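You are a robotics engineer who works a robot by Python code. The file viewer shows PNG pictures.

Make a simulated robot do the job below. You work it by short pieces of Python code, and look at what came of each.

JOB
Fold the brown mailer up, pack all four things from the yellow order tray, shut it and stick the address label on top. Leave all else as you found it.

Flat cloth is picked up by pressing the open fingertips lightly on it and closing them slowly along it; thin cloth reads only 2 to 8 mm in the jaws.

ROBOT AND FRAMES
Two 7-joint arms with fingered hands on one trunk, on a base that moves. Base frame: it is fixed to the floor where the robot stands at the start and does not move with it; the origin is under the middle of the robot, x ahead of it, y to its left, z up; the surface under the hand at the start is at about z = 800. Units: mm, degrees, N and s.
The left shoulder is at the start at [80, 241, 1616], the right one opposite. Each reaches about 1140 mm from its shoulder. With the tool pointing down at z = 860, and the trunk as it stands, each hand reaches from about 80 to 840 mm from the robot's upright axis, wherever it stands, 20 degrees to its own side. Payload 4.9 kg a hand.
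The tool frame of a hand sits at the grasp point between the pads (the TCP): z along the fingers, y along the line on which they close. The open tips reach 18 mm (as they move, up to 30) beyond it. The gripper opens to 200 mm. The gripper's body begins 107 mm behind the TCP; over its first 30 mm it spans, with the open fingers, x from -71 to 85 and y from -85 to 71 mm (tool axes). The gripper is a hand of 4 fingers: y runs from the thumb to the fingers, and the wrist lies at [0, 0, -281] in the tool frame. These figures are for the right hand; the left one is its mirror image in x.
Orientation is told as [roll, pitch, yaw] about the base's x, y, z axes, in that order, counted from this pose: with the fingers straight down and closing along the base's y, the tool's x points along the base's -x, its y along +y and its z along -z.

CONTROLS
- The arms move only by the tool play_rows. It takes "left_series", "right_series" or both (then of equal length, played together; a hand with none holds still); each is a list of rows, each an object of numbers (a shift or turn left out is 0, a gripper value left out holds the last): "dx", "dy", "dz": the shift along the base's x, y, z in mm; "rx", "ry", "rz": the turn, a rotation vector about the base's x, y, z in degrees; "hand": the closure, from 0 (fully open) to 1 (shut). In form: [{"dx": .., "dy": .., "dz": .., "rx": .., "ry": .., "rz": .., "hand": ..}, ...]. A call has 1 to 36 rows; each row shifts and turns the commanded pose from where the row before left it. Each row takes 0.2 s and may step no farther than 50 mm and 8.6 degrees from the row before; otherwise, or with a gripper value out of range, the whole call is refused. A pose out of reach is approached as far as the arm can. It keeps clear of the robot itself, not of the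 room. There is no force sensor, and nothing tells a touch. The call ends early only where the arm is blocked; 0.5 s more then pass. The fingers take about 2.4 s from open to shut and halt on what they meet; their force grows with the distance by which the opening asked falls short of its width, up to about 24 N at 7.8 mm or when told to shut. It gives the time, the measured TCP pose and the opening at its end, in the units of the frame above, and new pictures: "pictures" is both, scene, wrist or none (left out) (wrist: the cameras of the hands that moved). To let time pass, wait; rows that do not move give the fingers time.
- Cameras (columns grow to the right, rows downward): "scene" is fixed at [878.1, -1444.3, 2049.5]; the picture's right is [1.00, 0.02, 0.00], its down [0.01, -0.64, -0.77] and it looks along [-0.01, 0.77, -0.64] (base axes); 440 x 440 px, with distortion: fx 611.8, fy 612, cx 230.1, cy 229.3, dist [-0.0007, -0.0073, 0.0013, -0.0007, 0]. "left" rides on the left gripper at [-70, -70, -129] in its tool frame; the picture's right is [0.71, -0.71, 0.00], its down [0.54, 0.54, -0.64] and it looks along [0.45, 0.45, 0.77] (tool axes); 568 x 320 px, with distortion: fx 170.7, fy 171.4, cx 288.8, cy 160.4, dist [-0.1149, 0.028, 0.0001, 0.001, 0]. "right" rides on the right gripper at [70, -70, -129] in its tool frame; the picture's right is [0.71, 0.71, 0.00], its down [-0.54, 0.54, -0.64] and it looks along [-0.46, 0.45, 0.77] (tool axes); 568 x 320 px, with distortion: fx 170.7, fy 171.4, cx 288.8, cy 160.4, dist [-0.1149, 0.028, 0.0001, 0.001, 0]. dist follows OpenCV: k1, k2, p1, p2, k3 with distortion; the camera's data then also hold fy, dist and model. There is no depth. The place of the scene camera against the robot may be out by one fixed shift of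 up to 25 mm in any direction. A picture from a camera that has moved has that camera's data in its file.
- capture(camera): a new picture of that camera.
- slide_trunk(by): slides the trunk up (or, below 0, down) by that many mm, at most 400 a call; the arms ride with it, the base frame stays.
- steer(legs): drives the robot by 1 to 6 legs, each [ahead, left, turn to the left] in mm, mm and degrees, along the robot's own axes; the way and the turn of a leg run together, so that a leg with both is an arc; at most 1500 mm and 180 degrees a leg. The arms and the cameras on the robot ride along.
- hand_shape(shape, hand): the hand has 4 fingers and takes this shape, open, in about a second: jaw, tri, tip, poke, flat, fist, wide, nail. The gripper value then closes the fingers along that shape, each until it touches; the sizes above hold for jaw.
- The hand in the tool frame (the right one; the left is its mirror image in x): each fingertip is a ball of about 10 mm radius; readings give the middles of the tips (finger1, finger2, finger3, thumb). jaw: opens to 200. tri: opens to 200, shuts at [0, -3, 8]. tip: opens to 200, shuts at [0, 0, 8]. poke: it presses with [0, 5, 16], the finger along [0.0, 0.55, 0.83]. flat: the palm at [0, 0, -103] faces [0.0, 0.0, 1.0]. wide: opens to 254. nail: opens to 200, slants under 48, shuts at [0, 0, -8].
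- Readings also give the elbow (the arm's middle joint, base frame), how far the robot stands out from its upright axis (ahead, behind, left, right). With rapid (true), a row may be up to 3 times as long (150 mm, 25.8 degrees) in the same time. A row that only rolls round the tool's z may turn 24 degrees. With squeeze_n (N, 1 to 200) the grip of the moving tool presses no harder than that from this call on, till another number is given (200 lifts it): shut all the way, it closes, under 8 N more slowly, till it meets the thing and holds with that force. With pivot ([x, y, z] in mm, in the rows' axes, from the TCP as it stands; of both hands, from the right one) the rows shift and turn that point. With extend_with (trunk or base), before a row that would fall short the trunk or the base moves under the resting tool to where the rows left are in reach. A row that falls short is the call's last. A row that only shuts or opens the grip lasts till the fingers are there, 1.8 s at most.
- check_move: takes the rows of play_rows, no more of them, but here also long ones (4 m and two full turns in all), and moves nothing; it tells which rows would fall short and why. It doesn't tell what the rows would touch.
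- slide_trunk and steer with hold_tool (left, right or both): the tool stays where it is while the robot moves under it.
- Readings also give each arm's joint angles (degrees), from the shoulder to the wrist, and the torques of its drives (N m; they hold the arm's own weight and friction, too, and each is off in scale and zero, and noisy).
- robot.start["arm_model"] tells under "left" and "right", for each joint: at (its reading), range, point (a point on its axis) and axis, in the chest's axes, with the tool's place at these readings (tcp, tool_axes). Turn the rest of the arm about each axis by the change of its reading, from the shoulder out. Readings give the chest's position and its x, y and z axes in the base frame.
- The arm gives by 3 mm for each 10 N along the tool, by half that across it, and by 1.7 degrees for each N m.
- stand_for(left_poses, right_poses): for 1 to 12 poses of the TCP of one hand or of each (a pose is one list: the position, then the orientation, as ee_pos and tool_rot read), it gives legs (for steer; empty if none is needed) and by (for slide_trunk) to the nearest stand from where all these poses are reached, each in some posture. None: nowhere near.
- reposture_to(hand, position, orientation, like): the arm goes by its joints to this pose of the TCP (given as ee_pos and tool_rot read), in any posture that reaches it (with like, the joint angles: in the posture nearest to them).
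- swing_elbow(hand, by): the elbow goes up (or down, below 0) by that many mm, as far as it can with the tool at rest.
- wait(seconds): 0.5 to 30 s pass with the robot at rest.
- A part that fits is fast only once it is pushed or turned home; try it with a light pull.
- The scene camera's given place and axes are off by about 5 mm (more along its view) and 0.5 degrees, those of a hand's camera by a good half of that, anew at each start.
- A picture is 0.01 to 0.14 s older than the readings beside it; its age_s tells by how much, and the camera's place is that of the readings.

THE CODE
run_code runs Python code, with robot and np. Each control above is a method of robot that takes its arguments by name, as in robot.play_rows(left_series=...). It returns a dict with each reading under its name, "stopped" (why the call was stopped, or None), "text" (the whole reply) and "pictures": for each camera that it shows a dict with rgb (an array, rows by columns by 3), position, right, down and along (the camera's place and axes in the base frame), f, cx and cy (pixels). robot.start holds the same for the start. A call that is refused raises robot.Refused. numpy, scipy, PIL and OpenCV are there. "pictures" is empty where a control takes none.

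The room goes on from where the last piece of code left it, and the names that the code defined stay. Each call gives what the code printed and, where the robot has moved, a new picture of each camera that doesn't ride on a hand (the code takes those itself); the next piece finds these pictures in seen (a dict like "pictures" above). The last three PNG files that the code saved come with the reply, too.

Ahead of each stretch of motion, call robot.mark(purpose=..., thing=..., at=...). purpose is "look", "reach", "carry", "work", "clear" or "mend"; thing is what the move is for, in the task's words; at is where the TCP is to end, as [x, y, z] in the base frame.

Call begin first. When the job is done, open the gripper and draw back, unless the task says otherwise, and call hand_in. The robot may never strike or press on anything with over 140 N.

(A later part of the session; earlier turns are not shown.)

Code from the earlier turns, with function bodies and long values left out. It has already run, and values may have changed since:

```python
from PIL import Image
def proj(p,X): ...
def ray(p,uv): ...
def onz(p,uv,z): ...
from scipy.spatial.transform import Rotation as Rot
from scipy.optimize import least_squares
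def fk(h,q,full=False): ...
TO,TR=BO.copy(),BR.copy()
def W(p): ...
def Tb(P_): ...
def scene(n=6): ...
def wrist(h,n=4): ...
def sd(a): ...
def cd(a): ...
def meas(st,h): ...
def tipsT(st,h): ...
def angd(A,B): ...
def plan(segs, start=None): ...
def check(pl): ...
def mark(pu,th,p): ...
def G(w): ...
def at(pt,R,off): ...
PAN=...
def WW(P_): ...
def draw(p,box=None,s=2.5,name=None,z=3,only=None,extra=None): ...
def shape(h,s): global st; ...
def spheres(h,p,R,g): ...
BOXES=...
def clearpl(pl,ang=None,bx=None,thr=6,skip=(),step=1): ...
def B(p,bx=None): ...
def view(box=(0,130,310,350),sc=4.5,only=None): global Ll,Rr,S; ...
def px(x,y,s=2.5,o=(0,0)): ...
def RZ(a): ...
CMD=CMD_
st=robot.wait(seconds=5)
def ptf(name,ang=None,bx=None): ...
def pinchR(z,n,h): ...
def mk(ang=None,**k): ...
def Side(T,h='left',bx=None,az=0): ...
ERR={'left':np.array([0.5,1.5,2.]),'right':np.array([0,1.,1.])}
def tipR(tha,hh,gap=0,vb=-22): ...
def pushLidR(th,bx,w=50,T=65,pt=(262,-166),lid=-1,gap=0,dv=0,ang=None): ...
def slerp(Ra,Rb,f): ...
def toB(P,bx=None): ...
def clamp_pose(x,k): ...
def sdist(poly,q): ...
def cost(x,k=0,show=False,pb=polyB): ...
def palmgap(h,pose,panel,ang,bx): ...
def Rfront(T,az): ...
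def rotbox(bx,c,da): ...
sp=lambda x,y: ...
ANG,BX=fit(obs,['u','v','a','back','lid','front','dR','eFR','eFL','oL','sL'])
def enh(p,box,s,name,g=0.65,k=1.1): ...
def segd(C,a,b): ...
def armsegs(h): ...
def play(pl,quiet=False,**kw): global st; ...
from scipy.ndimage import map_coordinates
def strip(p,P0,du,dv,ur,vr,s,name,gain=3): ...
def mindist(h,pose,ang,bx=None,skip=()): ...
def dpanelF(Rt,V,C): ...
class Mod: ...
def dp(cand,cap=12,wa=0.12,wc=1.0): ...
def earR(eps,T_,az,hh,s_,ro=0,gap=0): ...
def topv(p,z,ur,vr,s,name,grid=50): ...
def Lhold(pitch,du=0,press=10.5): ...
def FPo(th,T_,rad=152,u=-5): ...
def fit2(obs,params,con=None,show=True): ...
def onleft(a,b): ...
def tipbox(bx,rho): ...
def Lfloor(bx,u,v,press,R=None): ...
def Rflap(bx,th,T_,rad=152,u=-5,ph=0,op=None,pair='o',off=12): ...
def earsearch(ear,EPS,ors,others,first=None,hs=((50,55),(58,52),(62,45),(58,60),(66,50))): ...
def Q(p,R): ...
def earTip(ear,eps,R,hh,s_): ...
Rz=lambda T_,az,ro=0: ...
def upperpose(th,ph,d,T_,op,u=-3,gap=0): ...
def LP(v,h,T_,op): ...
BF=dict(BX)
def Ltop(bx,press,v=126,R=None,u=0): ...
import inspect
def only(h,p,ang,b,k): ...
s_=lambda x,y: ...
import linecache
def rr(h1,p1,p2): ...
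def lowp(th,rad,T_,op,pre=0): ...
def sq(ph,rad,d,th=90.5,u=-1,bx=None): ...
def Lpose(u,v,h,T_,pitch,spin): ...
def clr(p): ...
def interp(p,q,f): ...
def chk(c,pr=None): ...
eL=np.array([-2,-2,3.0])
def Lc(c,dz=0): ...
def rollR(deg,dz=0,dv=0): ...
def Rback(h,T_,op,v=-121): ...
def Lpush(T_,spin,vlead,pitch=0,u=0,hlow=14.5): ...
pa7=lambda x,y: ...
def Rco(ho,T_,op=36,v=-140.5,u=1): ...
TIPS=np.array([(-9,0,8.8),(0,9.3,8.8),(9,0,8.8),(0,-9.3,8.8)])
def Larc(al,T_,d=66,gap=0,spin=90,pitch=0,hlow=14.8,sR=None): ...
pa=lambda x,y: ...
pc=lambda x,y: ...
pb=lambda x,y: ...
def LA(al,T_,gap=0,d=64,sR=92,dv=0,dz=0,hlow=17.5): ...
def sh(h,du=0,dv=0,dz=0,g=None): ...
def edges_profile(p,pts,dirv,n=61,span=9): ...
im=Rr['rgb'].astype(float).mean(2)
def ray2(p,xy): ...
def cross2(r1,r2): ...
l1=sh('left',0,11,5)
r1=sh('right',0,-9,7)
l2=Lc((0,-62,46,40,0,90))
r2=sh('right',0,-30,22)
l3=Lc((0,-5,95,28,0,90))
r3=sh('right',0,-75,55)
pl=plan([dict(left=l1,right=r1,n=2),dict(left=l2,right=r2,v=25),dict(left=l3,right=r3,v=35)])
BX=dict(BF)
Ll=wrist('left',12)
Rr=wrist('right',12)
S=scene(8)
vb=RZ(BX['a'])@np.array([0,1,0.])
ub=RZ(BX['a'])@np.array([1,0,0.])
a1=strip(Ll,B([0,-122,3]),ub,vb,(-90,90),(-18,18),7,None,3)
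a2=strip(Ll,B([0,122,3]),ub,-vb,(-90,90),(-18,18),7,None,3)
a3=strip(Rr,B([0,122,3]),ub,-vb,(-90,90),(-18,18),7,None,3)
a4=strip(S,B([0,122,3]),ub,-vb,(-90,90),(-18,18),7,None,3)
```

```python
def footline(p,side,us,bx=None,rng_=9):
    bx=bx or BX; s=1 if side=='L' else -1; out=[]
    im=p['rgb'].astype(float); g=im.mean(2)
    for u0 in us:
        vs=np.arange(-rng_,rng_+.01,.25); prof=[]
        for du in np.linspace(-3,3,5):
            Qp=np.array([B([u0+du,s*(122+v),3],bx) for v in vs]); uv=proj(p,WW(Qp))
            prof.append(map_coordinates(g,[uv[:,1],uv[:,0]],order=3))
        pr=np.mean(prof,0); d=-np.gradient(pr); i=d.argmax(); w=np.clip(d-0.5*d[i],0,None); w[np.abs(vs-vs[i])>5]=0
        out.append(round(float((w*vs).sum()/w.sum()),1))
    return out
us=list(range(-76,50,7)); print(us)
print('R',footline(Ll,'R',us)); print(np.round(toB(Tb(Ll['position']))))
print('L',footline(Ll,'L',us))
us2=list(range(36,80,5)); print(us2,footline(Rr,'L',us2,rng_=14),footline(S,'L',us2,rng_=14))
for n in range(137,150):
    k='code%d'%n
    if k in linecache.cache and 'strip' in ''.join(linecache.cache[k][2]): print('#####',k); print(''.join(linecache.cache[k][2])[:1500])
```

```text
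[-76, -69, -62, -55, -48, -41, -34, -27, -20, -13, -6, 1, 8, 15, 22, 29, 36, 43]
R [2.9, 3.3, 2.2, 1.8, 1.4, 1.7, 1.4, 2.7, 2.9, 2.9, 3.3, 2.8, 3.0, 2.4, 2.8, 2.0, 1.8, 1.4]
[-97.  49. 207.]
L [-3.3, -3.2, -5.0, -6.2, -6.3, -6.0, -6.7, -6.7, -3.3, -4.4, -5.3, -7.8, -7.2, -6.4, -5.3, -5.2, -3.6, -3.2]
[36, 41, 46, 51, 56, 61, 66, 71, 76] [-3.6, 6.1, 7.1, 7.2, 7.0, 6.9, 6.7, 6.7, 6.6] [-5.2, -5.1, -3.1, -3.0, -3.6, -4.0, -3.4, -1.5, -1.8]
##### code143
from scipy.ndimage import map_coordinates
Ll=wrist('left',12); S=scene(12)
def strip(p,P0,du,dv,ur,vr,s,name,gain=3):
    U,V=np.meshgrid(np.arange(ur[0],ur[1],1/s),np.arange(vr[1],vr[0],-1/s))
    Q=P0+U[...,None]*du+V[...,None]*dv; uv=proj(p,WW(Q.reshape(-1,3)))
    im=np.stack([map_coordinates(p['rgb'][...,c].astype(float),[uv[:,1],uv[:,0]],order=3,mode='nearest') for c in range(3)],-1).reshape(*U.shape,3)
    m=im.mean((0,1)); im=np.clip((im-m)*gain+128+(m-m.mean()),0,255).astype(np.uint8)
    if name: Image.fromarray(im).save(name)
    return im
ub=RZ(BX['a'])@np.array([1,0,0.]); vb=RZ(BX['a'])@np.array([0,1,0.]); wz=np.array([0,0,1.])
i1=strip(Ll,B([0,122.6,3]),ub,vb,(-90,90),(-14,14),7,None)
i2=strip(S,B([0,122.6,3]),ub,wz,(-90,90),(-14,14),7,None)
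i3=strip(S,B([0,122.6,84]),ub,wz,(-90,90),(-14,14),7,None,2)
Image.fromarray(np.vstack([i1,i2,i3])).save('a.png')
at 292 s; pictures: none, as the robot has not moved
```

```python
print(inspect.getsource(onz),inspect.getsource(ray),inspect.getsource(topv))
pz=lambda x,y: px(x,y,7,(150,305))
ITpx=dict(book=([(822,340),(1030,515),(727,752),(518,567)],(2,(727,765))),
 black=([(268,287),(522,252),(551,366),(292,407)],(3,(293,429))),
 green=([(332,552),(475,565),(444,737),(299,722)],(2,(444,758))),
 red=([(826,748),(1108,628),(1167,717),(882,845)],(3,(882,866))))
def onh(p,xy,h):
    c=Tb(p['position']); d=ray(p,xy)[0]@TR; return c+d*(h-c[2])/d[2]
IT={}
for k,(top,(i,bot)) in ITpx.items():
    b_=onh(S,pz(*bot),2.5); hs=np.arange(3,40,.25); e=[np.linalg.norm(onh(S,pz(*top[i]),h)[:2]-b_[:2]) for h in hs]; h=hs[np.argmin(e)]
    P=np.array([onh(S,pz(*t),h) for t in top]); IT[k]=P
    L_=[np.linalg.norm(P[j]-P[(j+1)%4]) for j in range(4)]
    print(k,'top z',h,'centre',np.round(P.mean(0),1),'sides',np.round(L_,1),'dir',[round(float(np.degrees(np.arctan2(*(P[(j+1)%4]-P[j])[1::-1]))),1) for j in range(4)]); print(np.round(P[:,:2]).tolist())
print([np.round(onh(S,pz(*t),16)).tolist() for t in ((108,325),(932,75),(1335,720))])
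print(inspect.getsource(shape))
```

```text
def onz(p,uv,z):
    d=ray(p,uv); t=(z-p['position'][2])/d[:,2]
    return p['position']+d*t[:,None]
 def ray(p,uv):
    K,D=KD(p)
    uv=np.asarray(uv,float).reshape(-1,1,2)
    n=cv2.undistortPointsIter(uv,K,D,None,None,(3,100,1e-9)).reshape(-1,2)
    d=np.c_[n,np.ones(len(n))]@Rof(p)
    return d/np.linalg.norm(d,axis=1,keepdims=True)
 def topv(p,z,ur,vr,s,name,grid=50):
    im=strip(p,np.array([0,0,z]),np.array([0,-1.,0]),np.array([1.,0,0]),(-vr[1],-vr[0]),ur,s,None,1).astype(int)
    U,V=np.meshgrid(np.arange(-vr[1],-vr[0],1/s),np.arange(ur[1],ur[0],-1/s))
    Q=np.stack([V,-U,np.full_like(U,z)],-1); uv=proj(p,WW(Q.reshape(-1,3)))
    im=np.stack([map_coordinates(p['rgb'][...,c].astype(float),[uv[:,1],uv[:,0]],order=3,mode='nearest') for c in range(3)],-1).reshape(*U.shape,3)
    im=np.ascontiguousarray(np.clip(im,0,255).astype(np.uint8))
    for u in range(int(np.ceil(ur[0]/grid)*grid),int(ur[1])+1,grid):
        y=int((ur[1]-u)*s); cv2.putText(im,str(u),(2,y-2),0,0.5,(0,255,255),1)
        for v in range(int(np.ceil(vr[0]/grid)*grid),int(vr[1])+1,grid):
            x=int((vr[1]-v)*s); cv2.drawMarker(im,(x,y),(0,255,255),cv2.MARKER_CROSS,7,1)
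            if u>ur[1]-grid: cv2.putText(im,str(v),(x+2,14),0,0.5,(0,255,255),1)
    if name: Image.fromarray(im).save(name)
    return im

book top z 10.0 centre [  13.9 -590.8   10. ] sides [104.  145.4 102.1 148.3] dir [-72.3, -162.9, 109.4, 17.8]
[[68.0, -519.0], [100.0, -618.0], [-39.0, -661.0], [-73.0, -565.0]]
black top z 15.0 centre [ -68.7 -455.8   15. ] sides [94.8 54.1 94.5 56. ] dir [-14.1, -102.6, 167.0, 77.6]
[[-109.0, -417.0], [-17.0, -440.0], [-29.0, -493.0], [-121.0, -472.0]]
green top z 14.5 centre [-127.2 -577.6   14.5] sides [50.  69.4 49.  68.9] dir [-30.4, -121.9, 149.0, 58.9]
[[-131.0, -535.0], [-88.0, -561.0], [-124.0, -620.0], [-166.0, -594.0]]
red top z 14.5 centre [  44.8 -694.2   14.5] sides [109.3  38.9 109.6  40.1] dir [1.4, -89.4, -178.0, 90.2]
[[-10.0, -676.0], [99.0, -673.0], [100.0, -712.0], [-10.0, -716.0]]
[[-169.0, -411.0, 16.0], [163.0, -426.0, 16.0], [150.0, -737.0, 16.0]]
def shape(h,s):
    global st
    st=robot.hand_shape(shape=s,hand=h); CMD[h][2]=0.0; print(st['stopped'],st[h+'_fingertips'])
at 292 s; pictures: none, as the robot has not moved
```

```python
for op in (0,40,66,80,105,130,155,165,178):
    C,r,nm=spheres('right',np.zeros(3),np.eye(3),G(op)); k=[i for i,n in enumerate(nm) if n.startswith('f1')]; i=k[int(np.argmax(C[k,0]))]
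    print(op,'knuckle',np.round(C[i]),'side extent',round(C[i,0]*0.7071+10.5,1))
def Down(az,h='right'):
    # vertical hand, camera toward table azimuth az
    return pinchR(np.array([0,0,-1.]),np.array([cd(az),sd(az),0]),h)
R0=Down(75.6); print(angd(R0,Side(0,'right',BX)))
BOXES['book']=BOXES.get('book',BOXES['green']); print(BOXES['green'],BOXES['black'],BOXES['tray'],BOXES['sign']); del BOXES['book']
Rb=Down(18)
r1=(np.array([-190,-300,150.]),slerp(CMD['right'][1],Rb,0.25),G(70))
r2=(np.array([-90,-480,150.]),slerp(CMD['right'][1],Rb,0.7),G(140))
r3=(np.array([14,-591,105.]),Rb,G(176))
def Ltop2(bx,press,v,T_=4,u=0,top=87):
    R=RZ(bx['a']-BF['a'])@Lpose(0,0,0,T_,2,90)[1]; tips=TIPS@R.T; mid=tips.mean(0)
    p=B([u,v,0],bx)-mid; p[2]=top+9.5-tips[:,2].min()-press
    return (p+eL,R,1.0)
l1=Lc((0,-40,122,20,0,90)); l2=Ltop2(BX,-16,-127); l3=Ltop2(BX,-3,-127); l4=Ltop2(BX,10,-127)
pl=plan([dict(right=r1,left=l1,v=45),dict(right=r2,left=l2,v=45),dict(right=r3,left=l3,v=45),dict(left=l4,v=5)])
check(pl); clearpl(pl,thr=8); print(len(pl['left']))
```

```text
0 knuckle [ 66.   0. -45.] side extent 57.0
40 knuckle [ 76.   0. -48.] side extent 64.0
66 knuckle [ 83.   0. -49.] side extent 69.0
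80 knuckle [ 85.   0. -50.] side extent 70.7
105 knuckle [ 89.   0. -52.] side extent 73.7
130 knuckle [ 92.   0. -53.] side extent 75.8
155 knuckle [ 93.   0. -53.] side extent 76.5
165 knuckle [ 94.   0. -54.] side extent 76.7
178 knuckle [99.  0.  8.] side extent 80.5
1.3455417587890274e-14
([-172, -630, 0], [-90, -538, 28]) ([-125, -505, 0], [-20, -422, 32]) ([-174, -745, 0], [165, -405, 19]) ([220, -700, 0], [420, -305, 330])
left 15 rows: every row is in reach
left fingertips at the last pose, as now bent (base frame): [[591.0, -187.0, 888.0], [604.0, -185.0, 888.0], [601.0, -172.0, 887.0], [589.0, -174.0, 887.0]]
right 15 rows: every row is in reach
right fingertips at the last pose, as now bent (base frame): [[985.0, -534.0, 894.0], [956.0, -561.0, 894.0], [929.0, -531.0, 893.0], [959.0, -505.0, 893.0]]
11 ['l:f3tip-sR 8']
12 ['l:f2tip-oR 8', 'l:f3tip-sR 4', 'l:f3tip-iR 5']
13 ['l:f2tip-oR 4', 'l:f3tip-sR -1', 'l:f3tip-iR 1']
14 ['l:f3tip-eBR 6', 'l:f2tip-oR -0', 'l:f3tip-sR -5', 'l:f3tip-iR -4']
15
at 292 s; pictures: scene
```

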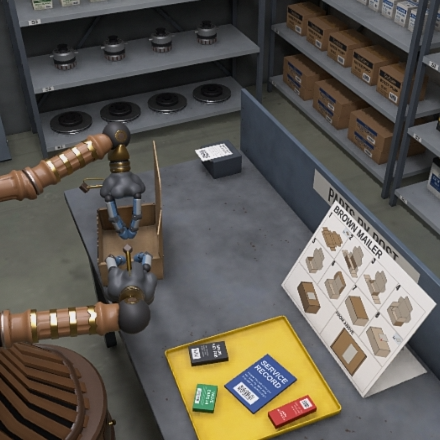

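```python
mark('reach','service record booklet in the yellow order tray',r3[0])
play(plan([dict(right=r1,left=l1,v=45),dict(right=r2,left=l2,v=45),dict(right=r3,left=l3,v=45)]),quiet=True)
mark('work','right inner wall of the brown mailer, press its top down',l4[0])
play(plan([dict(left=l4,v=5)]))
print([np.round(toB(t),1) for t in tipsT(st,'left')])
Ll=wrist('left',12); Rr=wrist('right',8); S=scene(8)
draw(Ll,name='a.png',z=1.5); enh(Rr,(0,0,568,320),2.5,'b.png',0.9,1.0)
us=list(range(-76,50,7)); print('R',footline(Ll,'R',us)); print(np.round(toB(Tb(Ll['position']))))
```

```text
left pos [-165.8 -117.7  105.9] err [ 0.8 -0.7  7. ] rot [-0.5 -0.6  0. ] w 0.0 F [ -1.3  -1.7 -27.6] 
   q [68.4, -29.7, -86.7, 105.5, -25.8, -103.2, -47.2] tips [[-8.6, -1.1, 9.1], [0.5, 9.0, 8.9], [7.3, -0.2, 9.2], [0.2, -9.8, 8.8]]
right pos [  16.2 -589.2   98.5] err [ 2.2  1.8 -6.5] rot [-1.4 -0.4 -0.7] w 176.4 F [ 0.7  0.4 -1.3] 
   q [-104.6, -40.7, 104.3, 81.7, 37.7, -92.2, 115.6] tips [[96.9, -0.2, 8.1], [-0.8, 98.7, 8.7], [-97.1, -0.3, 9.3], [0.1, -98.6, 7.9]]
[array([  -7.2, -135.3,   97.4]), array([   6.4, -136. ,   97.3]), array([   4.7, -124.7,   96.2]), array([  -7.1, -122.9,   96.8])]
R [-5.2, 2.5, 4.2, 3.9, 3.8, 3.5, 3.5, 4.2, 4.4, 4.3, 4.3, 4.1, 4.2, 5.1, 4.9, 7.6, -1.1, 1.2]
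[ -92. -123.  236.]
at 297 s; pictures: scene, a.png, b.png
```

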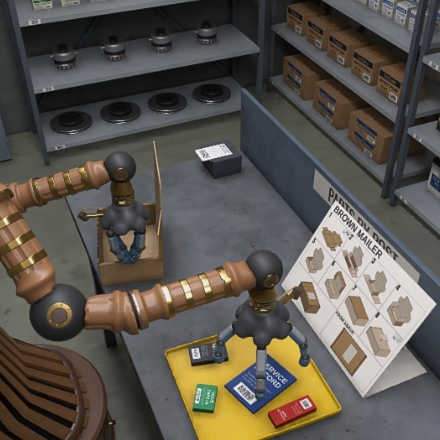

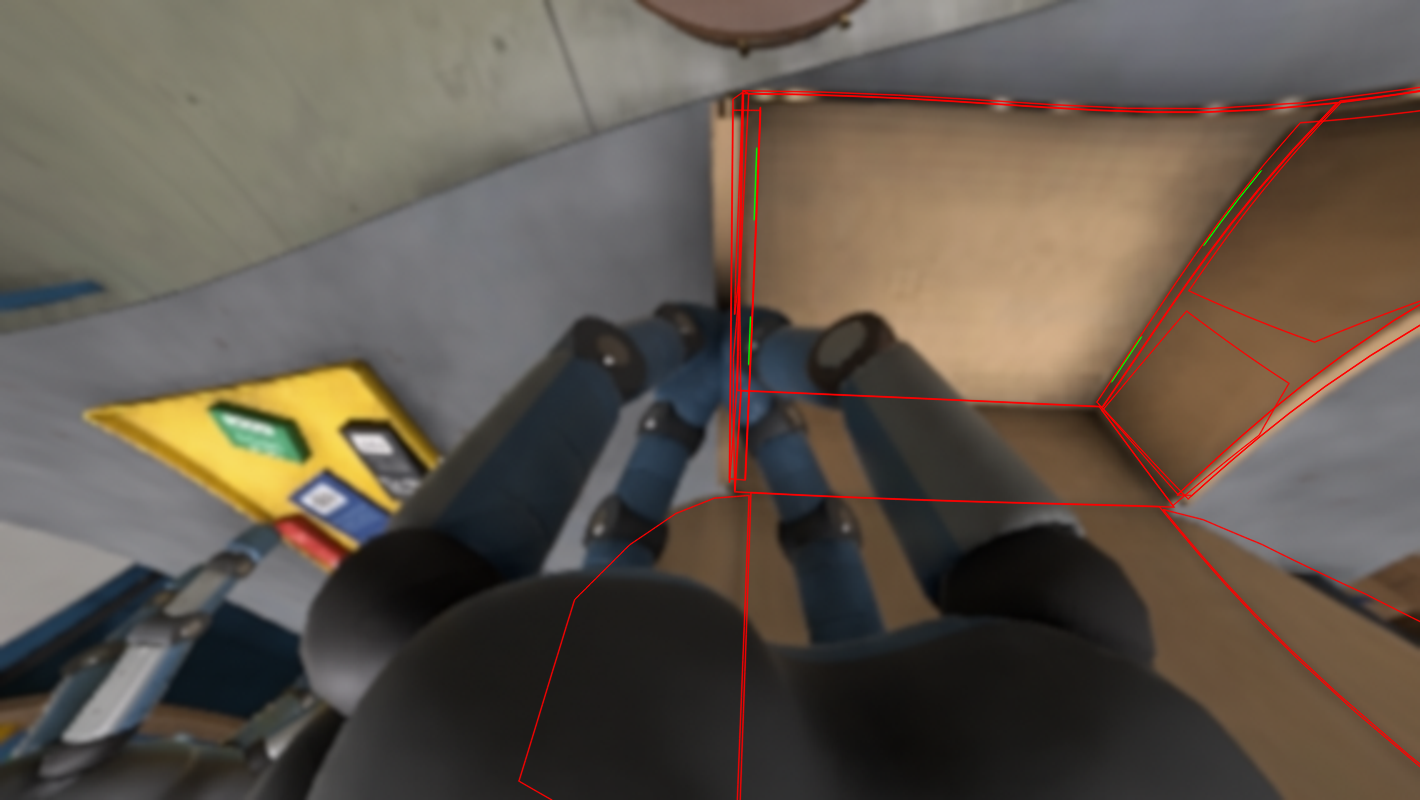

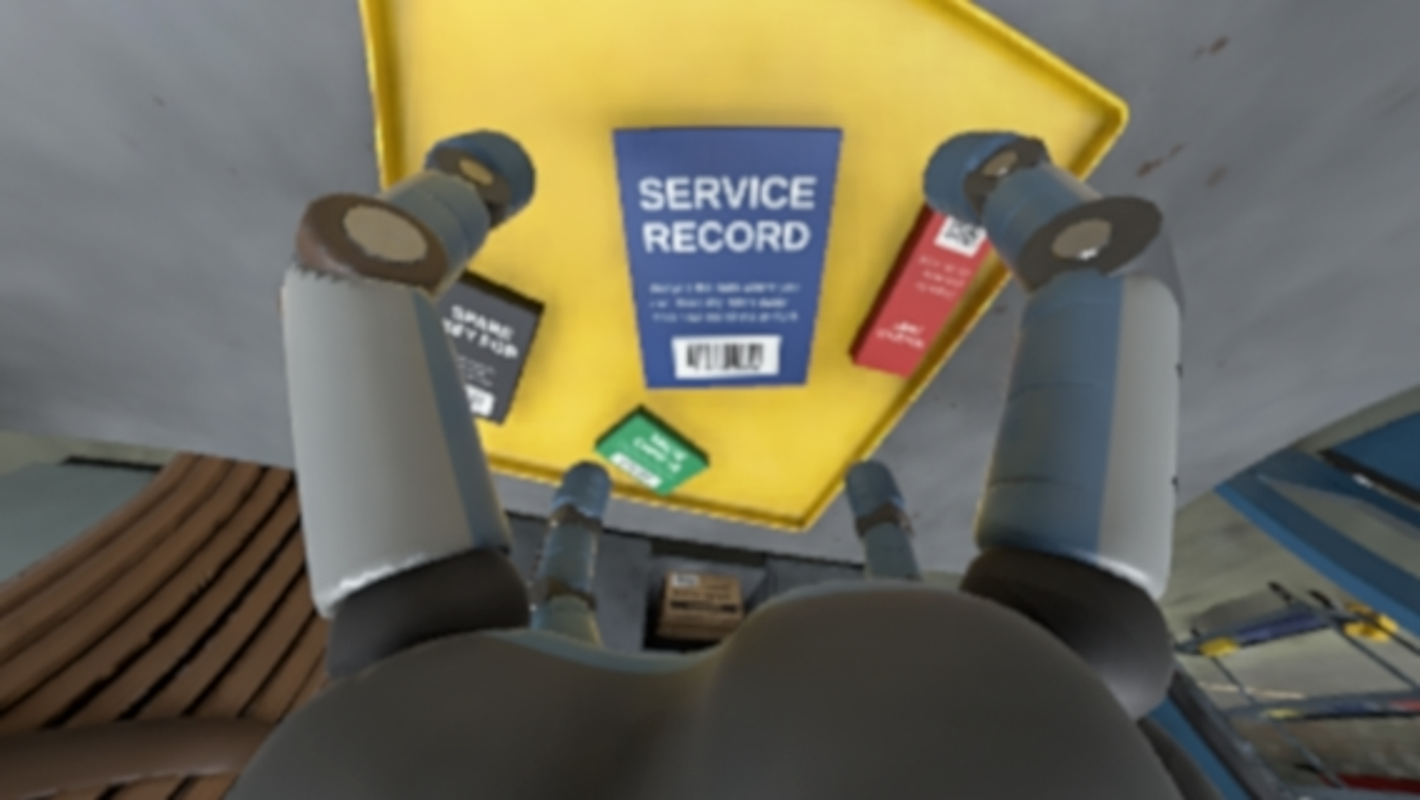

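```python
Rtray=Rr
enh(Rr,(225,35,460,215),6,'a.png',0.9,1.0); enh(Rr,(165,95,300,210),9,'b.png',0.8,1.0)
print(np.round(Tb(Rr['position']),1), np.round(Tb(np.array(st['right_elbow']))), np.round(Tb(np.array(st['left_elbow']))))
```

```text
[ 107.6 -555.4  225.8] [-400. -539.  394.] [-553.    5.  339.]
at 297 s; pictures: a.png, b.png
```

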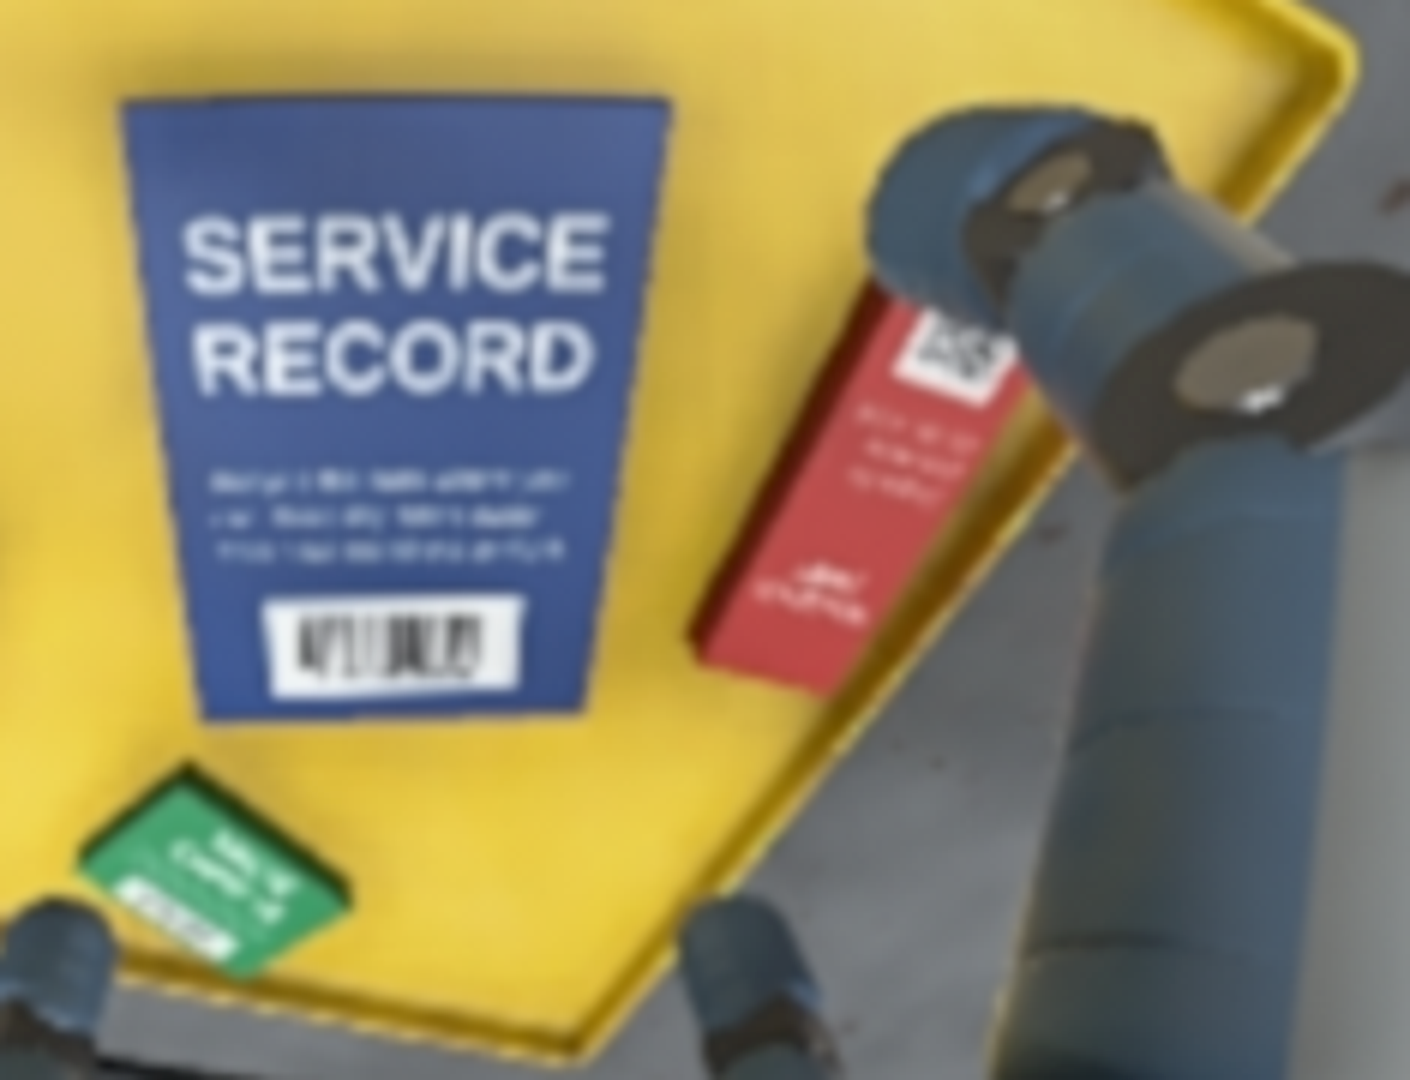

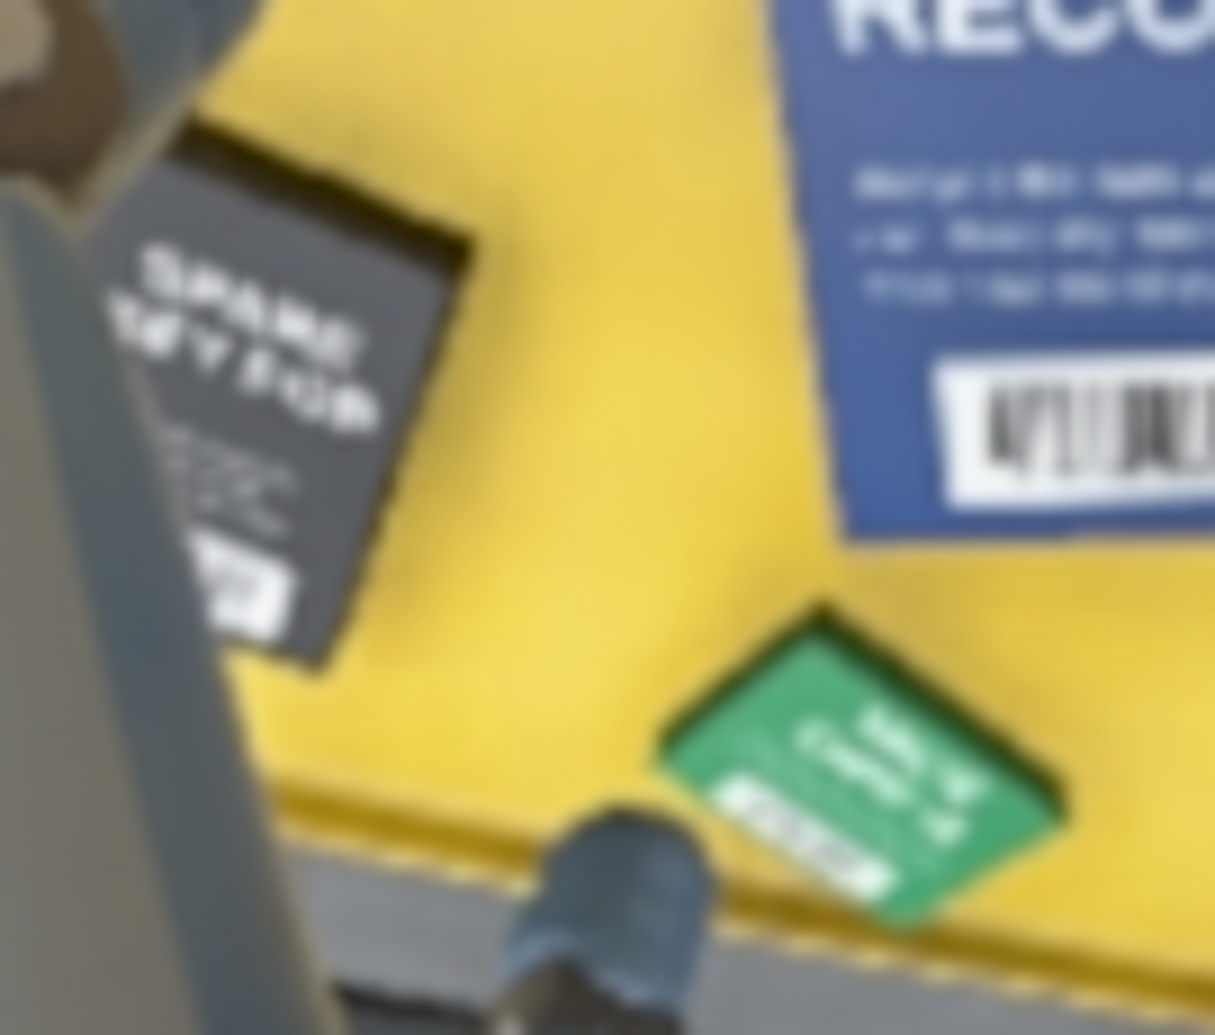

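```python
qa=lambda x,y: px(x,y,6,(225,35)); qb=lambda x,y: px(x,y,9,(165,95))
S0=S
def tri2(p1,x1,p2,x2):
    c1,c2=Tb(p1['position']),Tb(p2['position']); d1=ray(p1,x1)[0]@TR; d2=ray(p2,x2)[0]@TR
    t=np.linalg.lstsq(np.array([d1,-d2]).T,c2-c1,rcond=None)[0]; a_,b_=c1+t[0]*d1,c2+t[1]*d2
    return np.round(a_,1),np.round(b_-a_,1)
RP_={'book':[qa(120,104),qa(672,104),qa(585,713),qa(200,724)],
 'black':[None,None,qb(455,288),qb(320,678)],
 'green':[qb(655,760),qb(820,632),qb(1070,822),qb(905,935)],
 'red':[qa(703,662),None,None,qa(828,700)]}
for k,v in RP_.items():
    for j,x in enumerate(v):
        if x is not None: print(k,j,*tri2(Rr,x,S,pz(*ITpx[k][0][j])))
print('tray corner',*tri2(Rr,qa(1352,62),S,pz(1335,720)))
def hgt(p,top,bot,z0):
    b_=onh(p,bot,z0); hs=np.arange(z0,45,.25); e=[np.linalg.norm(onh(p,top,h)[:2]-b_[:2]) for h in hs]; return hs[np.argmin(e)]-z0
print('black h',hgt(Rr,qb(455,288),qb(477,240),3),'green h',hgt(Rr,qb(820,632),qb(822,598),3),'red h',hgt(Rr,qa(703,662),qa(686,636),3))
for z in (8,10,12,14):
    P=np.array([onh(Rr,x,z) for x in RP_['book']]); print(z,np.round(P.mean(0),1),np.round([np.linalg.norm(P[j]-P[(j+1)%4]) for j in range(4)],1),[round(float(np.degrees(np.arctan2(*(P[(j+1)%4]-P[j])[1::-1]))),1) for j in range(4)])
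topv(Rr,16,(-200,190),(-770,-390),3,'a.png')
```

```text
book 0 [  72.5 -520.     5.6] [-3.   3.1  1. ]
book 1 [ 103.1 -619.2    9.5] [-3.   1.5 -0.4]
book 2 [ -35.7 -662.5    7.4] [-2.9  2.6  0.6]
book 3 [ -70.4 -563.3    4.2] [-1.2  1.9  0.9]
black 2 [ -28.1 -495.5   14.9] [-0.8  1.7  1. ]
black 3 [-120.5 -472.4   14.5] [-0.1  0.5  0.3]
green 0 [-128.9 -536.9   10.7] [-1.3  2.9  1.7]
green 1 [ -85.4 -563.1   11.6] [-1.9  3.2  1.6]
green 2 [-122.2 -621.7   12.4] [-1.8  2.6  1.2]
green 3 [-165.6 -596.2   14.3] [-0.8  1.3  0.7]
red 0 [  -6.5 -680.5   16.5] [-4.3  3.2  0.4]
red 3 [  -7.7 -719.    16.6] [-2.9  2.   0.1]
tray corner [ 153.4 -737.1   16.6] [-3.3  0.6 -1.2]
black h 14.5 green h 9.5 red h 12.75
8 [  18.3 -591.3    8. ] [103.8 144.9 104.1 146.7] [-73.1, -162.9, 107.9, 17.0]
10 [  19.1 -591.    10. ] [102.8 143.5 103.1 145.3] [-73.1, -162.9, 107.9, 17.0]
12 [  20.  -590.7   12. ] [101.9 142.2 102.2 144. ] [-73.1, -162.9, 107.9, 17.0]
14 [  20.8 -590.4   14. ] [100.9 140.9 101.2 142.6] [-73.1, -162.9, 107.9, 17.0]
at 297 s; pictures: a.png
```

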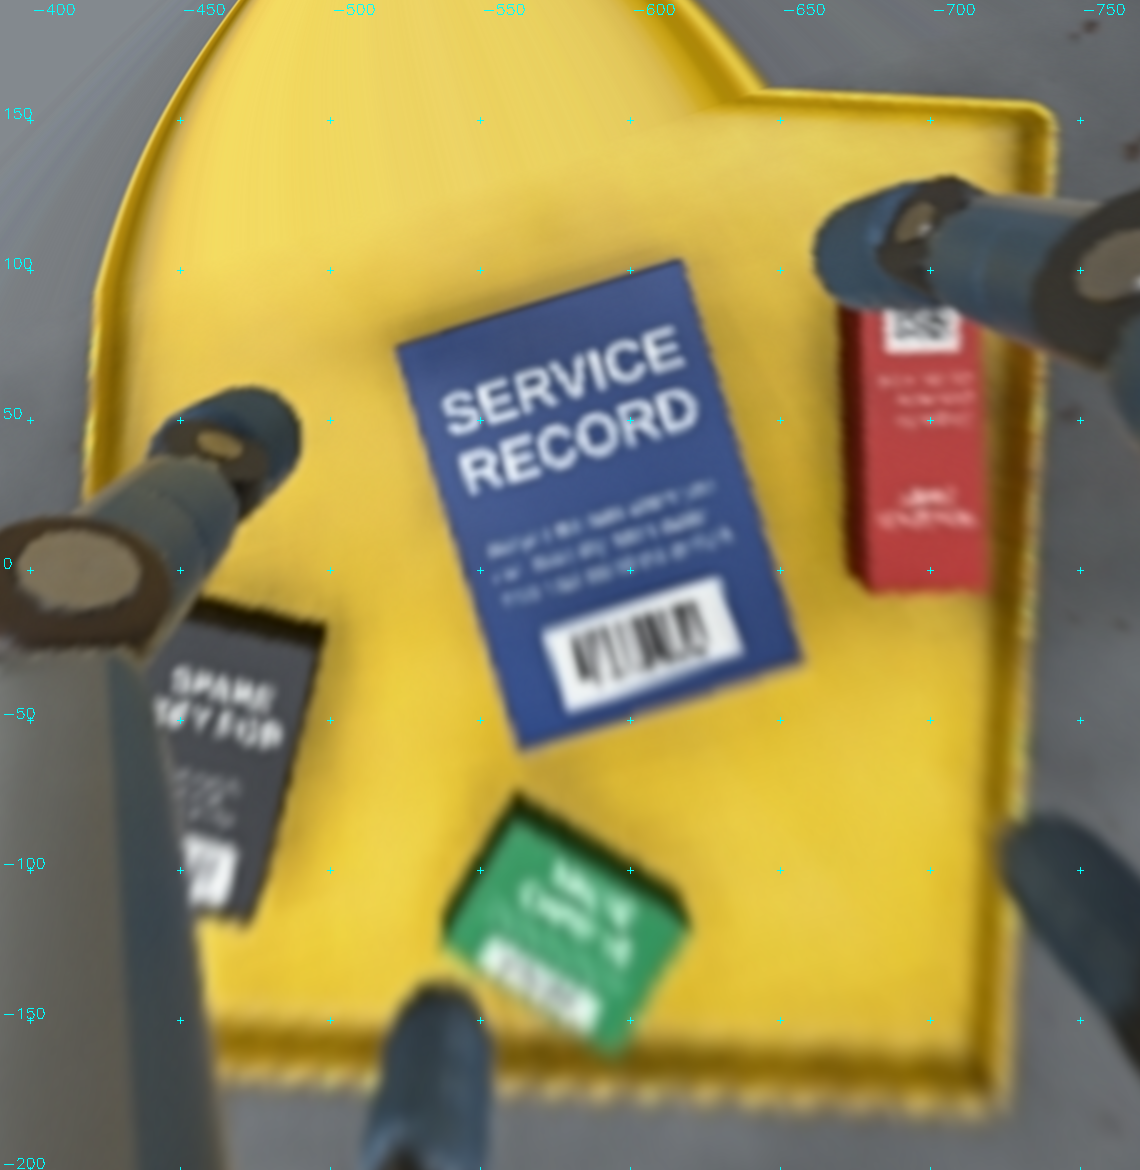

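```python
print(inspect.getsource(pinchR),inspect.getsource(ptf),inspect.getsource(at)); print(PAN['tuck'],PAN['dL'])
def flappose(h,A,bx=None,pt=(287,176),tau=13,back=0,op=0,camdir='out',twist=0):
    s=1 if h=='left' else -1; k='dL' if h=='left' else 'dR'
    Rp,t=ptf(k,A,bx or BX)
    z=Rp@np.array([-cd(tau),-s*sd(tau),0]); n=-Rp[:,2]
    c=n if camdir=='out' else Rp@np.array([-sd(tau),s*cd(tau),0])
    R=pinchR(z,c,h)@RZ(twist); p=Rp@np.array([pt[0],s*pt[1],1.5])+t-R[:,2]*(5+back)
    return (p,R,G(op) if op>0 else 1.0)
ANG.update(back=85,lid=2)
for psi,lid,tau in ((0,2,22),(30,2,20),(60,2,17),(98,2,14),(98,25,14),(98,42,13),(98,52,13)):
    A=mk(ANG,dL=psi,dR=psi,lid=lid); pl_=flappose('left',A,tau=tau); pr_=flappose('right',A,tau=tau)
    print(psi,lid,np.round(toB(pl_[0])),only('left',pl_,A,BX,['lid','tuck']),only('left',pl_,A,BX,['front','sL','oL','iL','back','table']),rr(0,pl_,pr_))
```

```text
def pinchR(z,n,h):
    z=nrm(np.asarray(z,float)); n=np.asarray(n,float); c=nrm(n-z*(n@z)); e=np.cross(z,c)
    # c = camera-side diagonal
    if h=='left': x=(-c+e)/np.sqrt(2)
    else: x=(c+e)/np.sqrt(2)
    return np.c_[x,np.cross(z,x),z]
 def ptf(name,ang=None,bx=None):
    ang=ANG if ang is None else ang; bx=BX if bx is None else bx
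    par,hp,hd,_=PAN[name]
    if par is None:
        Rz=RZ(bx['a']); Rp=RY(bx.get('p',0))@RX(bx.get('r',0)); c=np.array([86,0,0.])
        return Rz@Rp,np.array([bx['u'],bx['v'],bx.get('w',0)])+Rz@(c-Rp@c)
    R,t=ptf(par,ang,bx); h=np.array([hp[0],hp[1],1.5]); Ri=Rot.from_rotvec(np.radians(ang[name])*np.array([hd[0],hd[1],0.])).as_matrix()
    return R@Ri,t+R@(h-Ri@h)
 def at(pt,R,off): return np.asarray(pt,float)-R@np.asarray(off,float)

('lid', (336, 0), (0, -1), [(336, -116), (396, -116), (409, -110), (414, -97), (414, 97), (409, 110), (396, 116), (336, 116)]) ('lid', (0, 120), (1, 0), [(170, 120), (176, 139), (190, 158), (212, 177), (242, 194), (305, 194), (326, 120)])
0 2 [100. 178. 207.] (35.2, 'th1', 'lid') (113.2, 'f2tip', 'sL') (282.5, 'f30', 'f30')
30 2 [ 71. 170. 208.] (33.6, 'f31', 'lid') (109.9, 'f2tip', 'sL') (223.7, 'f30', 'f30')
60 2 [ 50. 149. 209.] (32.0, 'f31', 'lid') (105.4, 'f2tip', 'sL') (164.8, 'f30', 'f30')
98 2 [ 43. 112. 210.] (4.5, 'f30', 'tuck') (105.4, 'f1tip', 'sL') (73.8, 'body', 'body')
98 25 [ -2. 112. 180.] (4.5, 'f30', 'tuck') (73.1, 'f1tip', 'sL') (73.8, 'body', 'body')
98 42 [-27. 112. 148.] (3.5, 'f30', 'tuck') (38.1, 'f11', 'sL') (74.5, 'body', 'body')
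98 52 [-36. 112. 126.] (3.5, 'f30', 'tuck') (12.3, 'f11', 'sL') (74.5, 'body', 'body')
at 297 s; pictures: none, as the robot has not moved
```

```python
def chkpath(h,poses,start=None):
    rows=[]; cur=start or CMD[h]
    for p in poses:
        d=TR@(np.asarray(p[0])-cur[0]); rv=np.degrees(Rot.from_matrix(TR@p[1]@cur[1].T@TR.T).as_rotvec())
        rows.append(dict(dx=float(d[0]),dy=float(d[1]),dz=float(d[2]),rx=float(rv[0]),ry=float(rv[1]),rz=float(rv[2]))); cur=p
    r=robot.check_move(**{h+'_series':rows}); return r['text'].split('fingertips')[0]
for camdir in ('out','edge'):
    seq=[flappose('left',mk(ANG,dL=psi,lid=lid),tau=tau,camdir=camdir) for psi,lid,tau in ((0,2,20),(50,2,18),(98,2,16),(98,28,16),(98,52,16))]
    wait_=(B([60,250,270]),seq[0][1],1.0)
    up=sh('left',0,0,45); mid=(B([-10,60,190]),RZ(90 if camdir=='out' else -45)@CMD['left'][1],1.0)
    print(camdir,np.round(seq[0][1]@np.array([-70,-70,0])),np.round(mid[1]@np.array([-70,-70,0])),chkpath('left',[up,mid,wait_]+seq))
for n in (0,): print(st['left_joint angles'],st['right_joint angles'])
```

```text
out [ 96. -25.  -5.] [-25. -96.   3.] left hand would fall short: row 3, 4, 5, 8 (row 3: joint 1, 6 at its end (1 is at the shoulder); short by 123.0 mm and 52.0 degrees; another posture of the arm reaches the last pose; with extend_with the robot looks for a place from which the rows are in reach)
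left 
edge [ 21.  91. -34.] [-50.  85.   3.] left hand would fall short: row 3, 4, 5, 7, 8 (row 3: joint 1, 6 at its end (1 is at the shoulder); short by 128.0 mm and 28.0 degrees; another posture of the arm reaches the last pose; with extend_with the robot looks for a place from which the rows are in reach)
left 
[68.4, -29.7, -86.7, 105.5, -25.8, -103.2, -47.2] [-104.6, -40.7, 104.3, 81.7, 37.7, -92.2, 115.6]
at 297 s; pictures: scene
```

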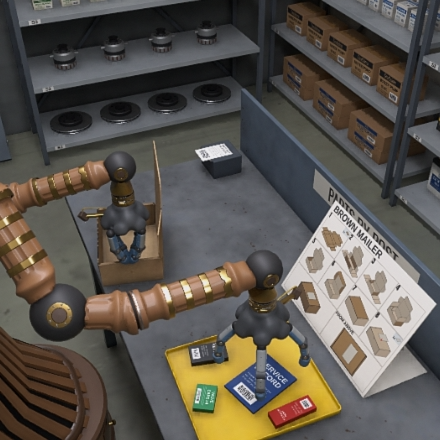

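```python
AM=robot.start['arm_model']
def toChest(p,R,dz=0,shift=(0,0)):
    Cx=np.array(st['chest axes']).T; c=np.array(st['chest position'])+[0,0,dz]+TR@np.array([shift[0],shift[1],0])
    return Cx.T@(W(p)-c),Cx.T@TR@R
def ik(h,p,R,q0,dz=0,shift=(0,0),wmid=0.0):
    P_,R_=toChest(p,R,dz,shift); rg=np.array(AM[h]['range'])
    def f(q):
        a,b=fk(h,q); return np.r_[a-P_,300*Rot.from_matrix(b@R_.T).as_rotvec(),0.02*(q-q0),wmid*((q-rg.mean(1))/(rg[:,1]-rg[:,0])*2)**6]
    s=least_squares(f,np.clip(q0,rg[:,0]+.1,rg[:,1]-.1),bounds=(rg[:,0],rg[:,1])); return s.x,np.linalg.norm(s.fun[:6])
def elbowT(h,q,dz=0,shift=(0,0)):
    Cx=np.array(st['chest axes']).T; c=np.array(st['chest position'])+[0,0,dz]+TR@np.array([shift[0],shift[1],0]); return Tb(c+Cx@fk(h,q,True)[2][3])
q,e=ik('left',*meas(st,'left'),np.array(st['left_joint angles'])); print(np.round(q),e)
qo=np.array([30,0,-20,95,-20,-100,0.])
for dz in (0,90,160):
  for camdir in ('out','edge'):
    print('dz',dz,camdir); q=qo.copy(); q[6]=0 if camdir=='out' else 90
    for psi,lid,tau in ((0,2,20),(50,2,18),(98,2,16),(98,28,16),(98,52,16)):
        p=flappose('left',mk(ANG,dL=psi,lid=lid),tau=tau,camdir=camdir); q,e=ik('left',p[0],p[1],q,dz,wmid=3)
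        print('   ',psi,lid,np.round(q),round(e,1),np.round(elbowT('left',q,dz)))
```

```text
[  70.  -30.  -87.  105.  -26. -103.  -48.] 0.0003322104660311078
dz 0 out
    0 2 [  53.   34.  -71.  100.   56. -106.  155.] 0.1 [-324.  405.  368.]
    50 2 [ -61.    7.   65.  120.    9. -115.  172.] 5.4 [-448.  174.  286.]
    98 2 [-74.  81. 122. 125. -51. -65. 156.] 0.0 [-363. -193.  639.]
    98 28 [-86.  71. 142. 134.   4. -68. 138.] 0.1 [-461. -190.  551.]
    98 52 [-107.   55.  147.  125.   28.  -55.  150.] 77.7 [-597. -117.  441.]
dz 0 edge
    0 2 [-47.  75. 110. 100. -68. -94. 153.] 0.0 [-196.  -68.  600.]
    50 2 [-40. 103. 139. 120. -63. -55. 172.] 0.1 [-159.  -44.  795.]
    98 2 [-45. 109. 147. 135. -24. -47. 172.] 119.8 [-195.  -74.  841.]
    98 28 [-40.  93. 147. 136. -19. -81. 172.] 107.9 [-159.  -53.  717.]
    98 52 [ -34.   71.  147.  124.   -9. -111.  172.] 154.5 [-162.    9.  550.]
dz 90 out
    0 2 [  39.   19.  -46.   91.   35. -108.  137.] 0.0 [-361.  305.  405.]
    50 2 [  97.  -22.  -80.  111.   -6. -104.  152.] 0.1 [-457.   66.  400.]
    98 2 [ 97. -59. -61. 116. -39. -73. 172.] 0.1 [-439. -149.  572.]
    98 28 [ 80. -56. -35. 122.   9. -59. 154.] 0.0 [-557. -129.  536.]
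    98 52 [ 65. -48. -18. 107.  62. -50. 126.] 0.0 [-636.  -59.  486.]
dz 90 edge
    0 2 [-46.  67. 113.  91. -61. -90. 156.] 0.0 [-206.  -45.  629.]
    50 2 [-39.  91. 142. 111. -55. -55. 171.] 0.1 [-153.  -44.  796.]
    98 2 [-43.  96. 147. 126. -25. -54. 172.] 146.4 [-173.  -70.  828.]
    98 28 [-38.  81. 147. 124. -19. -83. 172.] 138.7 [-160.  -33.  713.]
    98 52 [ -32.   57.  147.  102.   -2. -107.  172.] 170.8 [-204.   49.  544.]
dz 160 out
    0 2 [  17.   14.  -18.   83.   24. -103.  126.] 0.0 [-370.  251.  464.]
    50 2 [ 91. -18. -75. 103.  -2. -95. 154.] 0.1 [-474.   91.  459.]
    98 2 [ 98. -57. -56. 108. -35. -66. 172.] 0.1 [-433. -133.  622.]
    98 28 [ 81. -52. -33. 112.  15. -54. 149.] 0.0 [-545. -111.  584.]
    98 52 [ 71. -43. -18.  94.  68. -51. 115.] 0.0 [-597.  -45.  533.]
dz 160 edge
    0 2 [-44.  62. 114.  83. -56. -85. 158.] 0.0 [-213.  -20.  660.]
    50 2 [-38.  84. 144. 103. -51. -54. 172.] 0.1 [-154.  -33.  805.]
    98 2 [-42.  86. 147. 118. -23. -57. 172.] 166.3 [-171.  -60.  822.]
    98 28 [-37.  71. 147. 112. -16. -83. 172.] 157.8 [-174.  -10.  709.]
    98 52 [-107.   37.  147.   74.  100.  -29.  172.] 120.8 [-566.  -16.  508.]
at 297 s; pictures: none, as the robot has not moved
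```

```python
FSEQ=((0,2,20),(50,2,18),(98,2,16),(98,28,16),(98,52,16))
for dz in (0,90,160):
  for h,q_ in (('left',[10,15,-10,95,10,-100,-135.]),('right',[-10,15,10,95,-10,-100,-135.])):
    print('dz',dz,h); q=np.array(q_)
    for psi,lid,tau in FSEQ:
        p=flappose(h,mk(ANG,dL=psi,dR=psi,lid=lid),tau=tau,camdir='edge'); q,e=ik(h,p[0],p[1],q,dz,wmid=1)
        print('   ',psi,lid,np.round(q),round(e,1),np.round(elbowT(h,q,dz)))
```

```text
dz 0 left
    0 2 [  42.   25.  -52.  100.   44. -115. -123.] 0.0 [-336.  339.  335.]
    50 2 [  49.    6.  -52.  120.   20. -113.  -85.] 0.0 [-442.  253.  286.]
    98 2 [  43.    0.  -58.  125.   -2. -112.  -37.] 0.0 [-475.  209.  281.]
    98 28 [ 30. -33. -28. 134.  -2. -67. -61.] 0.0 [-693.   98.  333.]
    98 52 [  3. -42.  -7. 121.  20. -19. -65.] 0.0 [-783.  204.  367.]
dz 0 right
    0 2 [ -99.  -19.   90.  121.   41. -109.  -92.] 0.1 [-454. -399.  303.]
    50 2 [ -84.  -20.   61.  133.   20. -105.  -36.] 0.0 [-498. -402.  300.]
    98 2 [  42.   -7.  -66.  128.  -17. -115.   -8.] 0.4 [-518. -210.  280.]
    98 28 [ 14. -33. -42. 130. -45. -71.  -4.] 0.0 [-725. -179.  336.]
    98 52 [ -5. -37. -33. 114. -81. -52.  40.] 0.0 [-761. -260.  348.]
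dz 90 left
    0 2 [  15.   15.  -16.   91.   25. -112. -141.] 0.0 [-364.  250.  397.]
    50 2 [  15.   -0.  -16.  111.   14. -103.  -94.] 0.0 [-478.  219.  370.]
    98 2 [ 11.  -5. -25. 116.  -4. -99. -39.] 0.0 [-515.  203.  369.]
    98 28 [  8. -30. -14. 122.  -2. -55. -48.] 0.0 [-699.  187.  409.]
    98 52 [ -7. -37.  -3. 107.   5.  -7. -46.] 0.0 [-751.  249.  436.]
dz 90 right
    0 2 [  -8.   -2.   11.  112.   21. -108. -116.] 0.0 [-493. -266.  368.]
    50 2 [ -8. -13.  -2. 124.   5. -96. -59.] 0.0 [-578. -268.  371.]
    98 2 [ -11.   -8.  -15.  119.  -12. -103.   -1.] 0.0 [-539. -254.  368.]
    98 28 [-21. -24. -19. 119. -40. -74.  18.] 0.0 [-662. -302.  392.]
    98 52 [-33. -26. -21. 100. -76. -66.  56.] 0.0 [-663. -336.  397.]
dz 160 left
    0 2 [  13.   14.  -13.   83.   22. -104. -145.] 0.0 [-370.  244.  464.]
    50 2 [ 13.  -2. -14. 103.  13. -93. -97.] 0.0 [-490.  216.  439.]
    98 2 [ 11.  -7. -24. 108.  -4. -89. -39.] 0.0 [-530.  201.  439.]
    98 28 [  7. -28. -13. 112.  -1. -46. -48.] 0.0 [-691.  191.  475.]
    98 52 [ -8. -33.  -3.  94.   3.   2. -43.] 0.0 [-720.  249.  488.]
dz 160 right
    0 2 [  -8.   -4.   10.  104.   21.  -98. -119.] 0.0 [-505. -267.  437.]
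    50 2 [ -5. -15.  -4. 115.   5. -86. -61.] 0.0 [-591. -265.  443.]
    98 2 [ -7. -10. -18. 111. -13. -93.  -0.] 0.0 [-555. -253.  439.]
    98 28 [-16. -24. -21. 109. -43. -65.  22.] 0.0 [-667. -286.  463.]
    98 52 [-28. -23. -23.  87. -80. -62.  66.] 0.0 [-647. -312.  459.]
at 297 s; pictures: none, as the robot has not moved
```

```python
ERR['right']=np.array([-2.2,-1.8,6.5])
RCp=Rot.from_rotvec(np.radians([1.4,0.4,0.7])).as_matrix()
def Rv(u,v,z,az,op): return (np.array([u,v,z],float)+ERR['right'],RCp@Down(az),G(op) if op>0 else 1.0)
Rw=RZ(BX['a'])@pinchR(np.array([0.25,-0.4,-0.88]),np.array([-0.7,0.7,0]),'left')
lw=(B([-10,255,135]),Rw,1.0)
lu=sh('left',0,0,35); lm=(B([-15,60,150]),slerp(CMD['left'][1],Rw,0.5),1.0)
bk=np.array([17.7,-591.5])
pl=plan([dict(left=lu,right=Rv(*bk,85,17,176),v=18),dict(left=lm,right=Rv(*bk,42,17,176),v=45),dict(left=lw,right=Rv(*bk,23,17,176),v=45)])
check(pl); clearpl(pl,thr=8,skip=('tray','green','black'))
```

```text
left 12 rows: every row is in reach
left fingertips at the last pose, as now bent (base frame): [[516.0, 193.0, 922.0], [526.0, 186.0, 929.0], [532.0, 196.0, 927.0], [523.0, 203.0, 921.0]]
right 12 rows: every row is in reach
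right fingertips at the last pose, as now bent (base frame): [[1056.0, -540.0, 818.0], [954.0, -632.0, 817.0], [863.0, -528.0, 817.0], [966.0, -436.0, 817.0]]
at 297 s; pictures: scene
```

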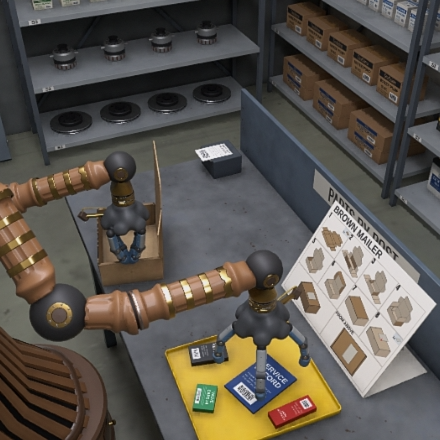

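```python
mark('reach','service record booklet in the yellow order tray',pl['right'][-1][0])
play(pl)
print([np.round(t,1) for t in tipsT(st,'right')])
Rr=wrist('right',10); Ll=wrist('left',8); S=scene(8)
enh(Rr,(100,0,470,260),3.8,'a.png',0.9,1.0); draw(Ll,name='b.png',z=1.5); enh(S,(150,270,350,440),6,'c.png',0.9,1.0)
```

```text
left pos [-80.  255.  133.5] err [-0.2 -1.9 -1.5] rot [-0.3  0.4 -0.4] w 0.0 F [ 0.2  0.4 -0. ] 
   q [66.6, -3.6, -41.8, 112.9, 28.1, -111.7, -117.3] tips [[-8.6, -1.1, 9.1], [0.5, 9.0, 8.9], [8.8, -0.6, 9.7], [0.2, -9.8, 8.8]]
right pos [  14.5 -591.    24.8] err [-1.   2.3 -4.7] rot [-1.4 -0.3 -0.8] w 176.4 F [0.  0.6 0.5] 
   q [-106.3, -46.9, 91.6, 70.6, 48.0, -77.9, 118.7] tips [[96.9, -0.2, 8.1], [-0.8, 98.7, 8.7], [-97.1, -0.3, 9.3], [0.1, -98.6, 7.9]]
[array([ 100. , -636.5,   16.5]), array([ -32.8, -677.6,   16.3]), array([ -71. , -544.9,   15.7]), array([  61.1, -504.1,   16.7])]
at 300 s; pictures: scene, a.png, b.png, c.png
```

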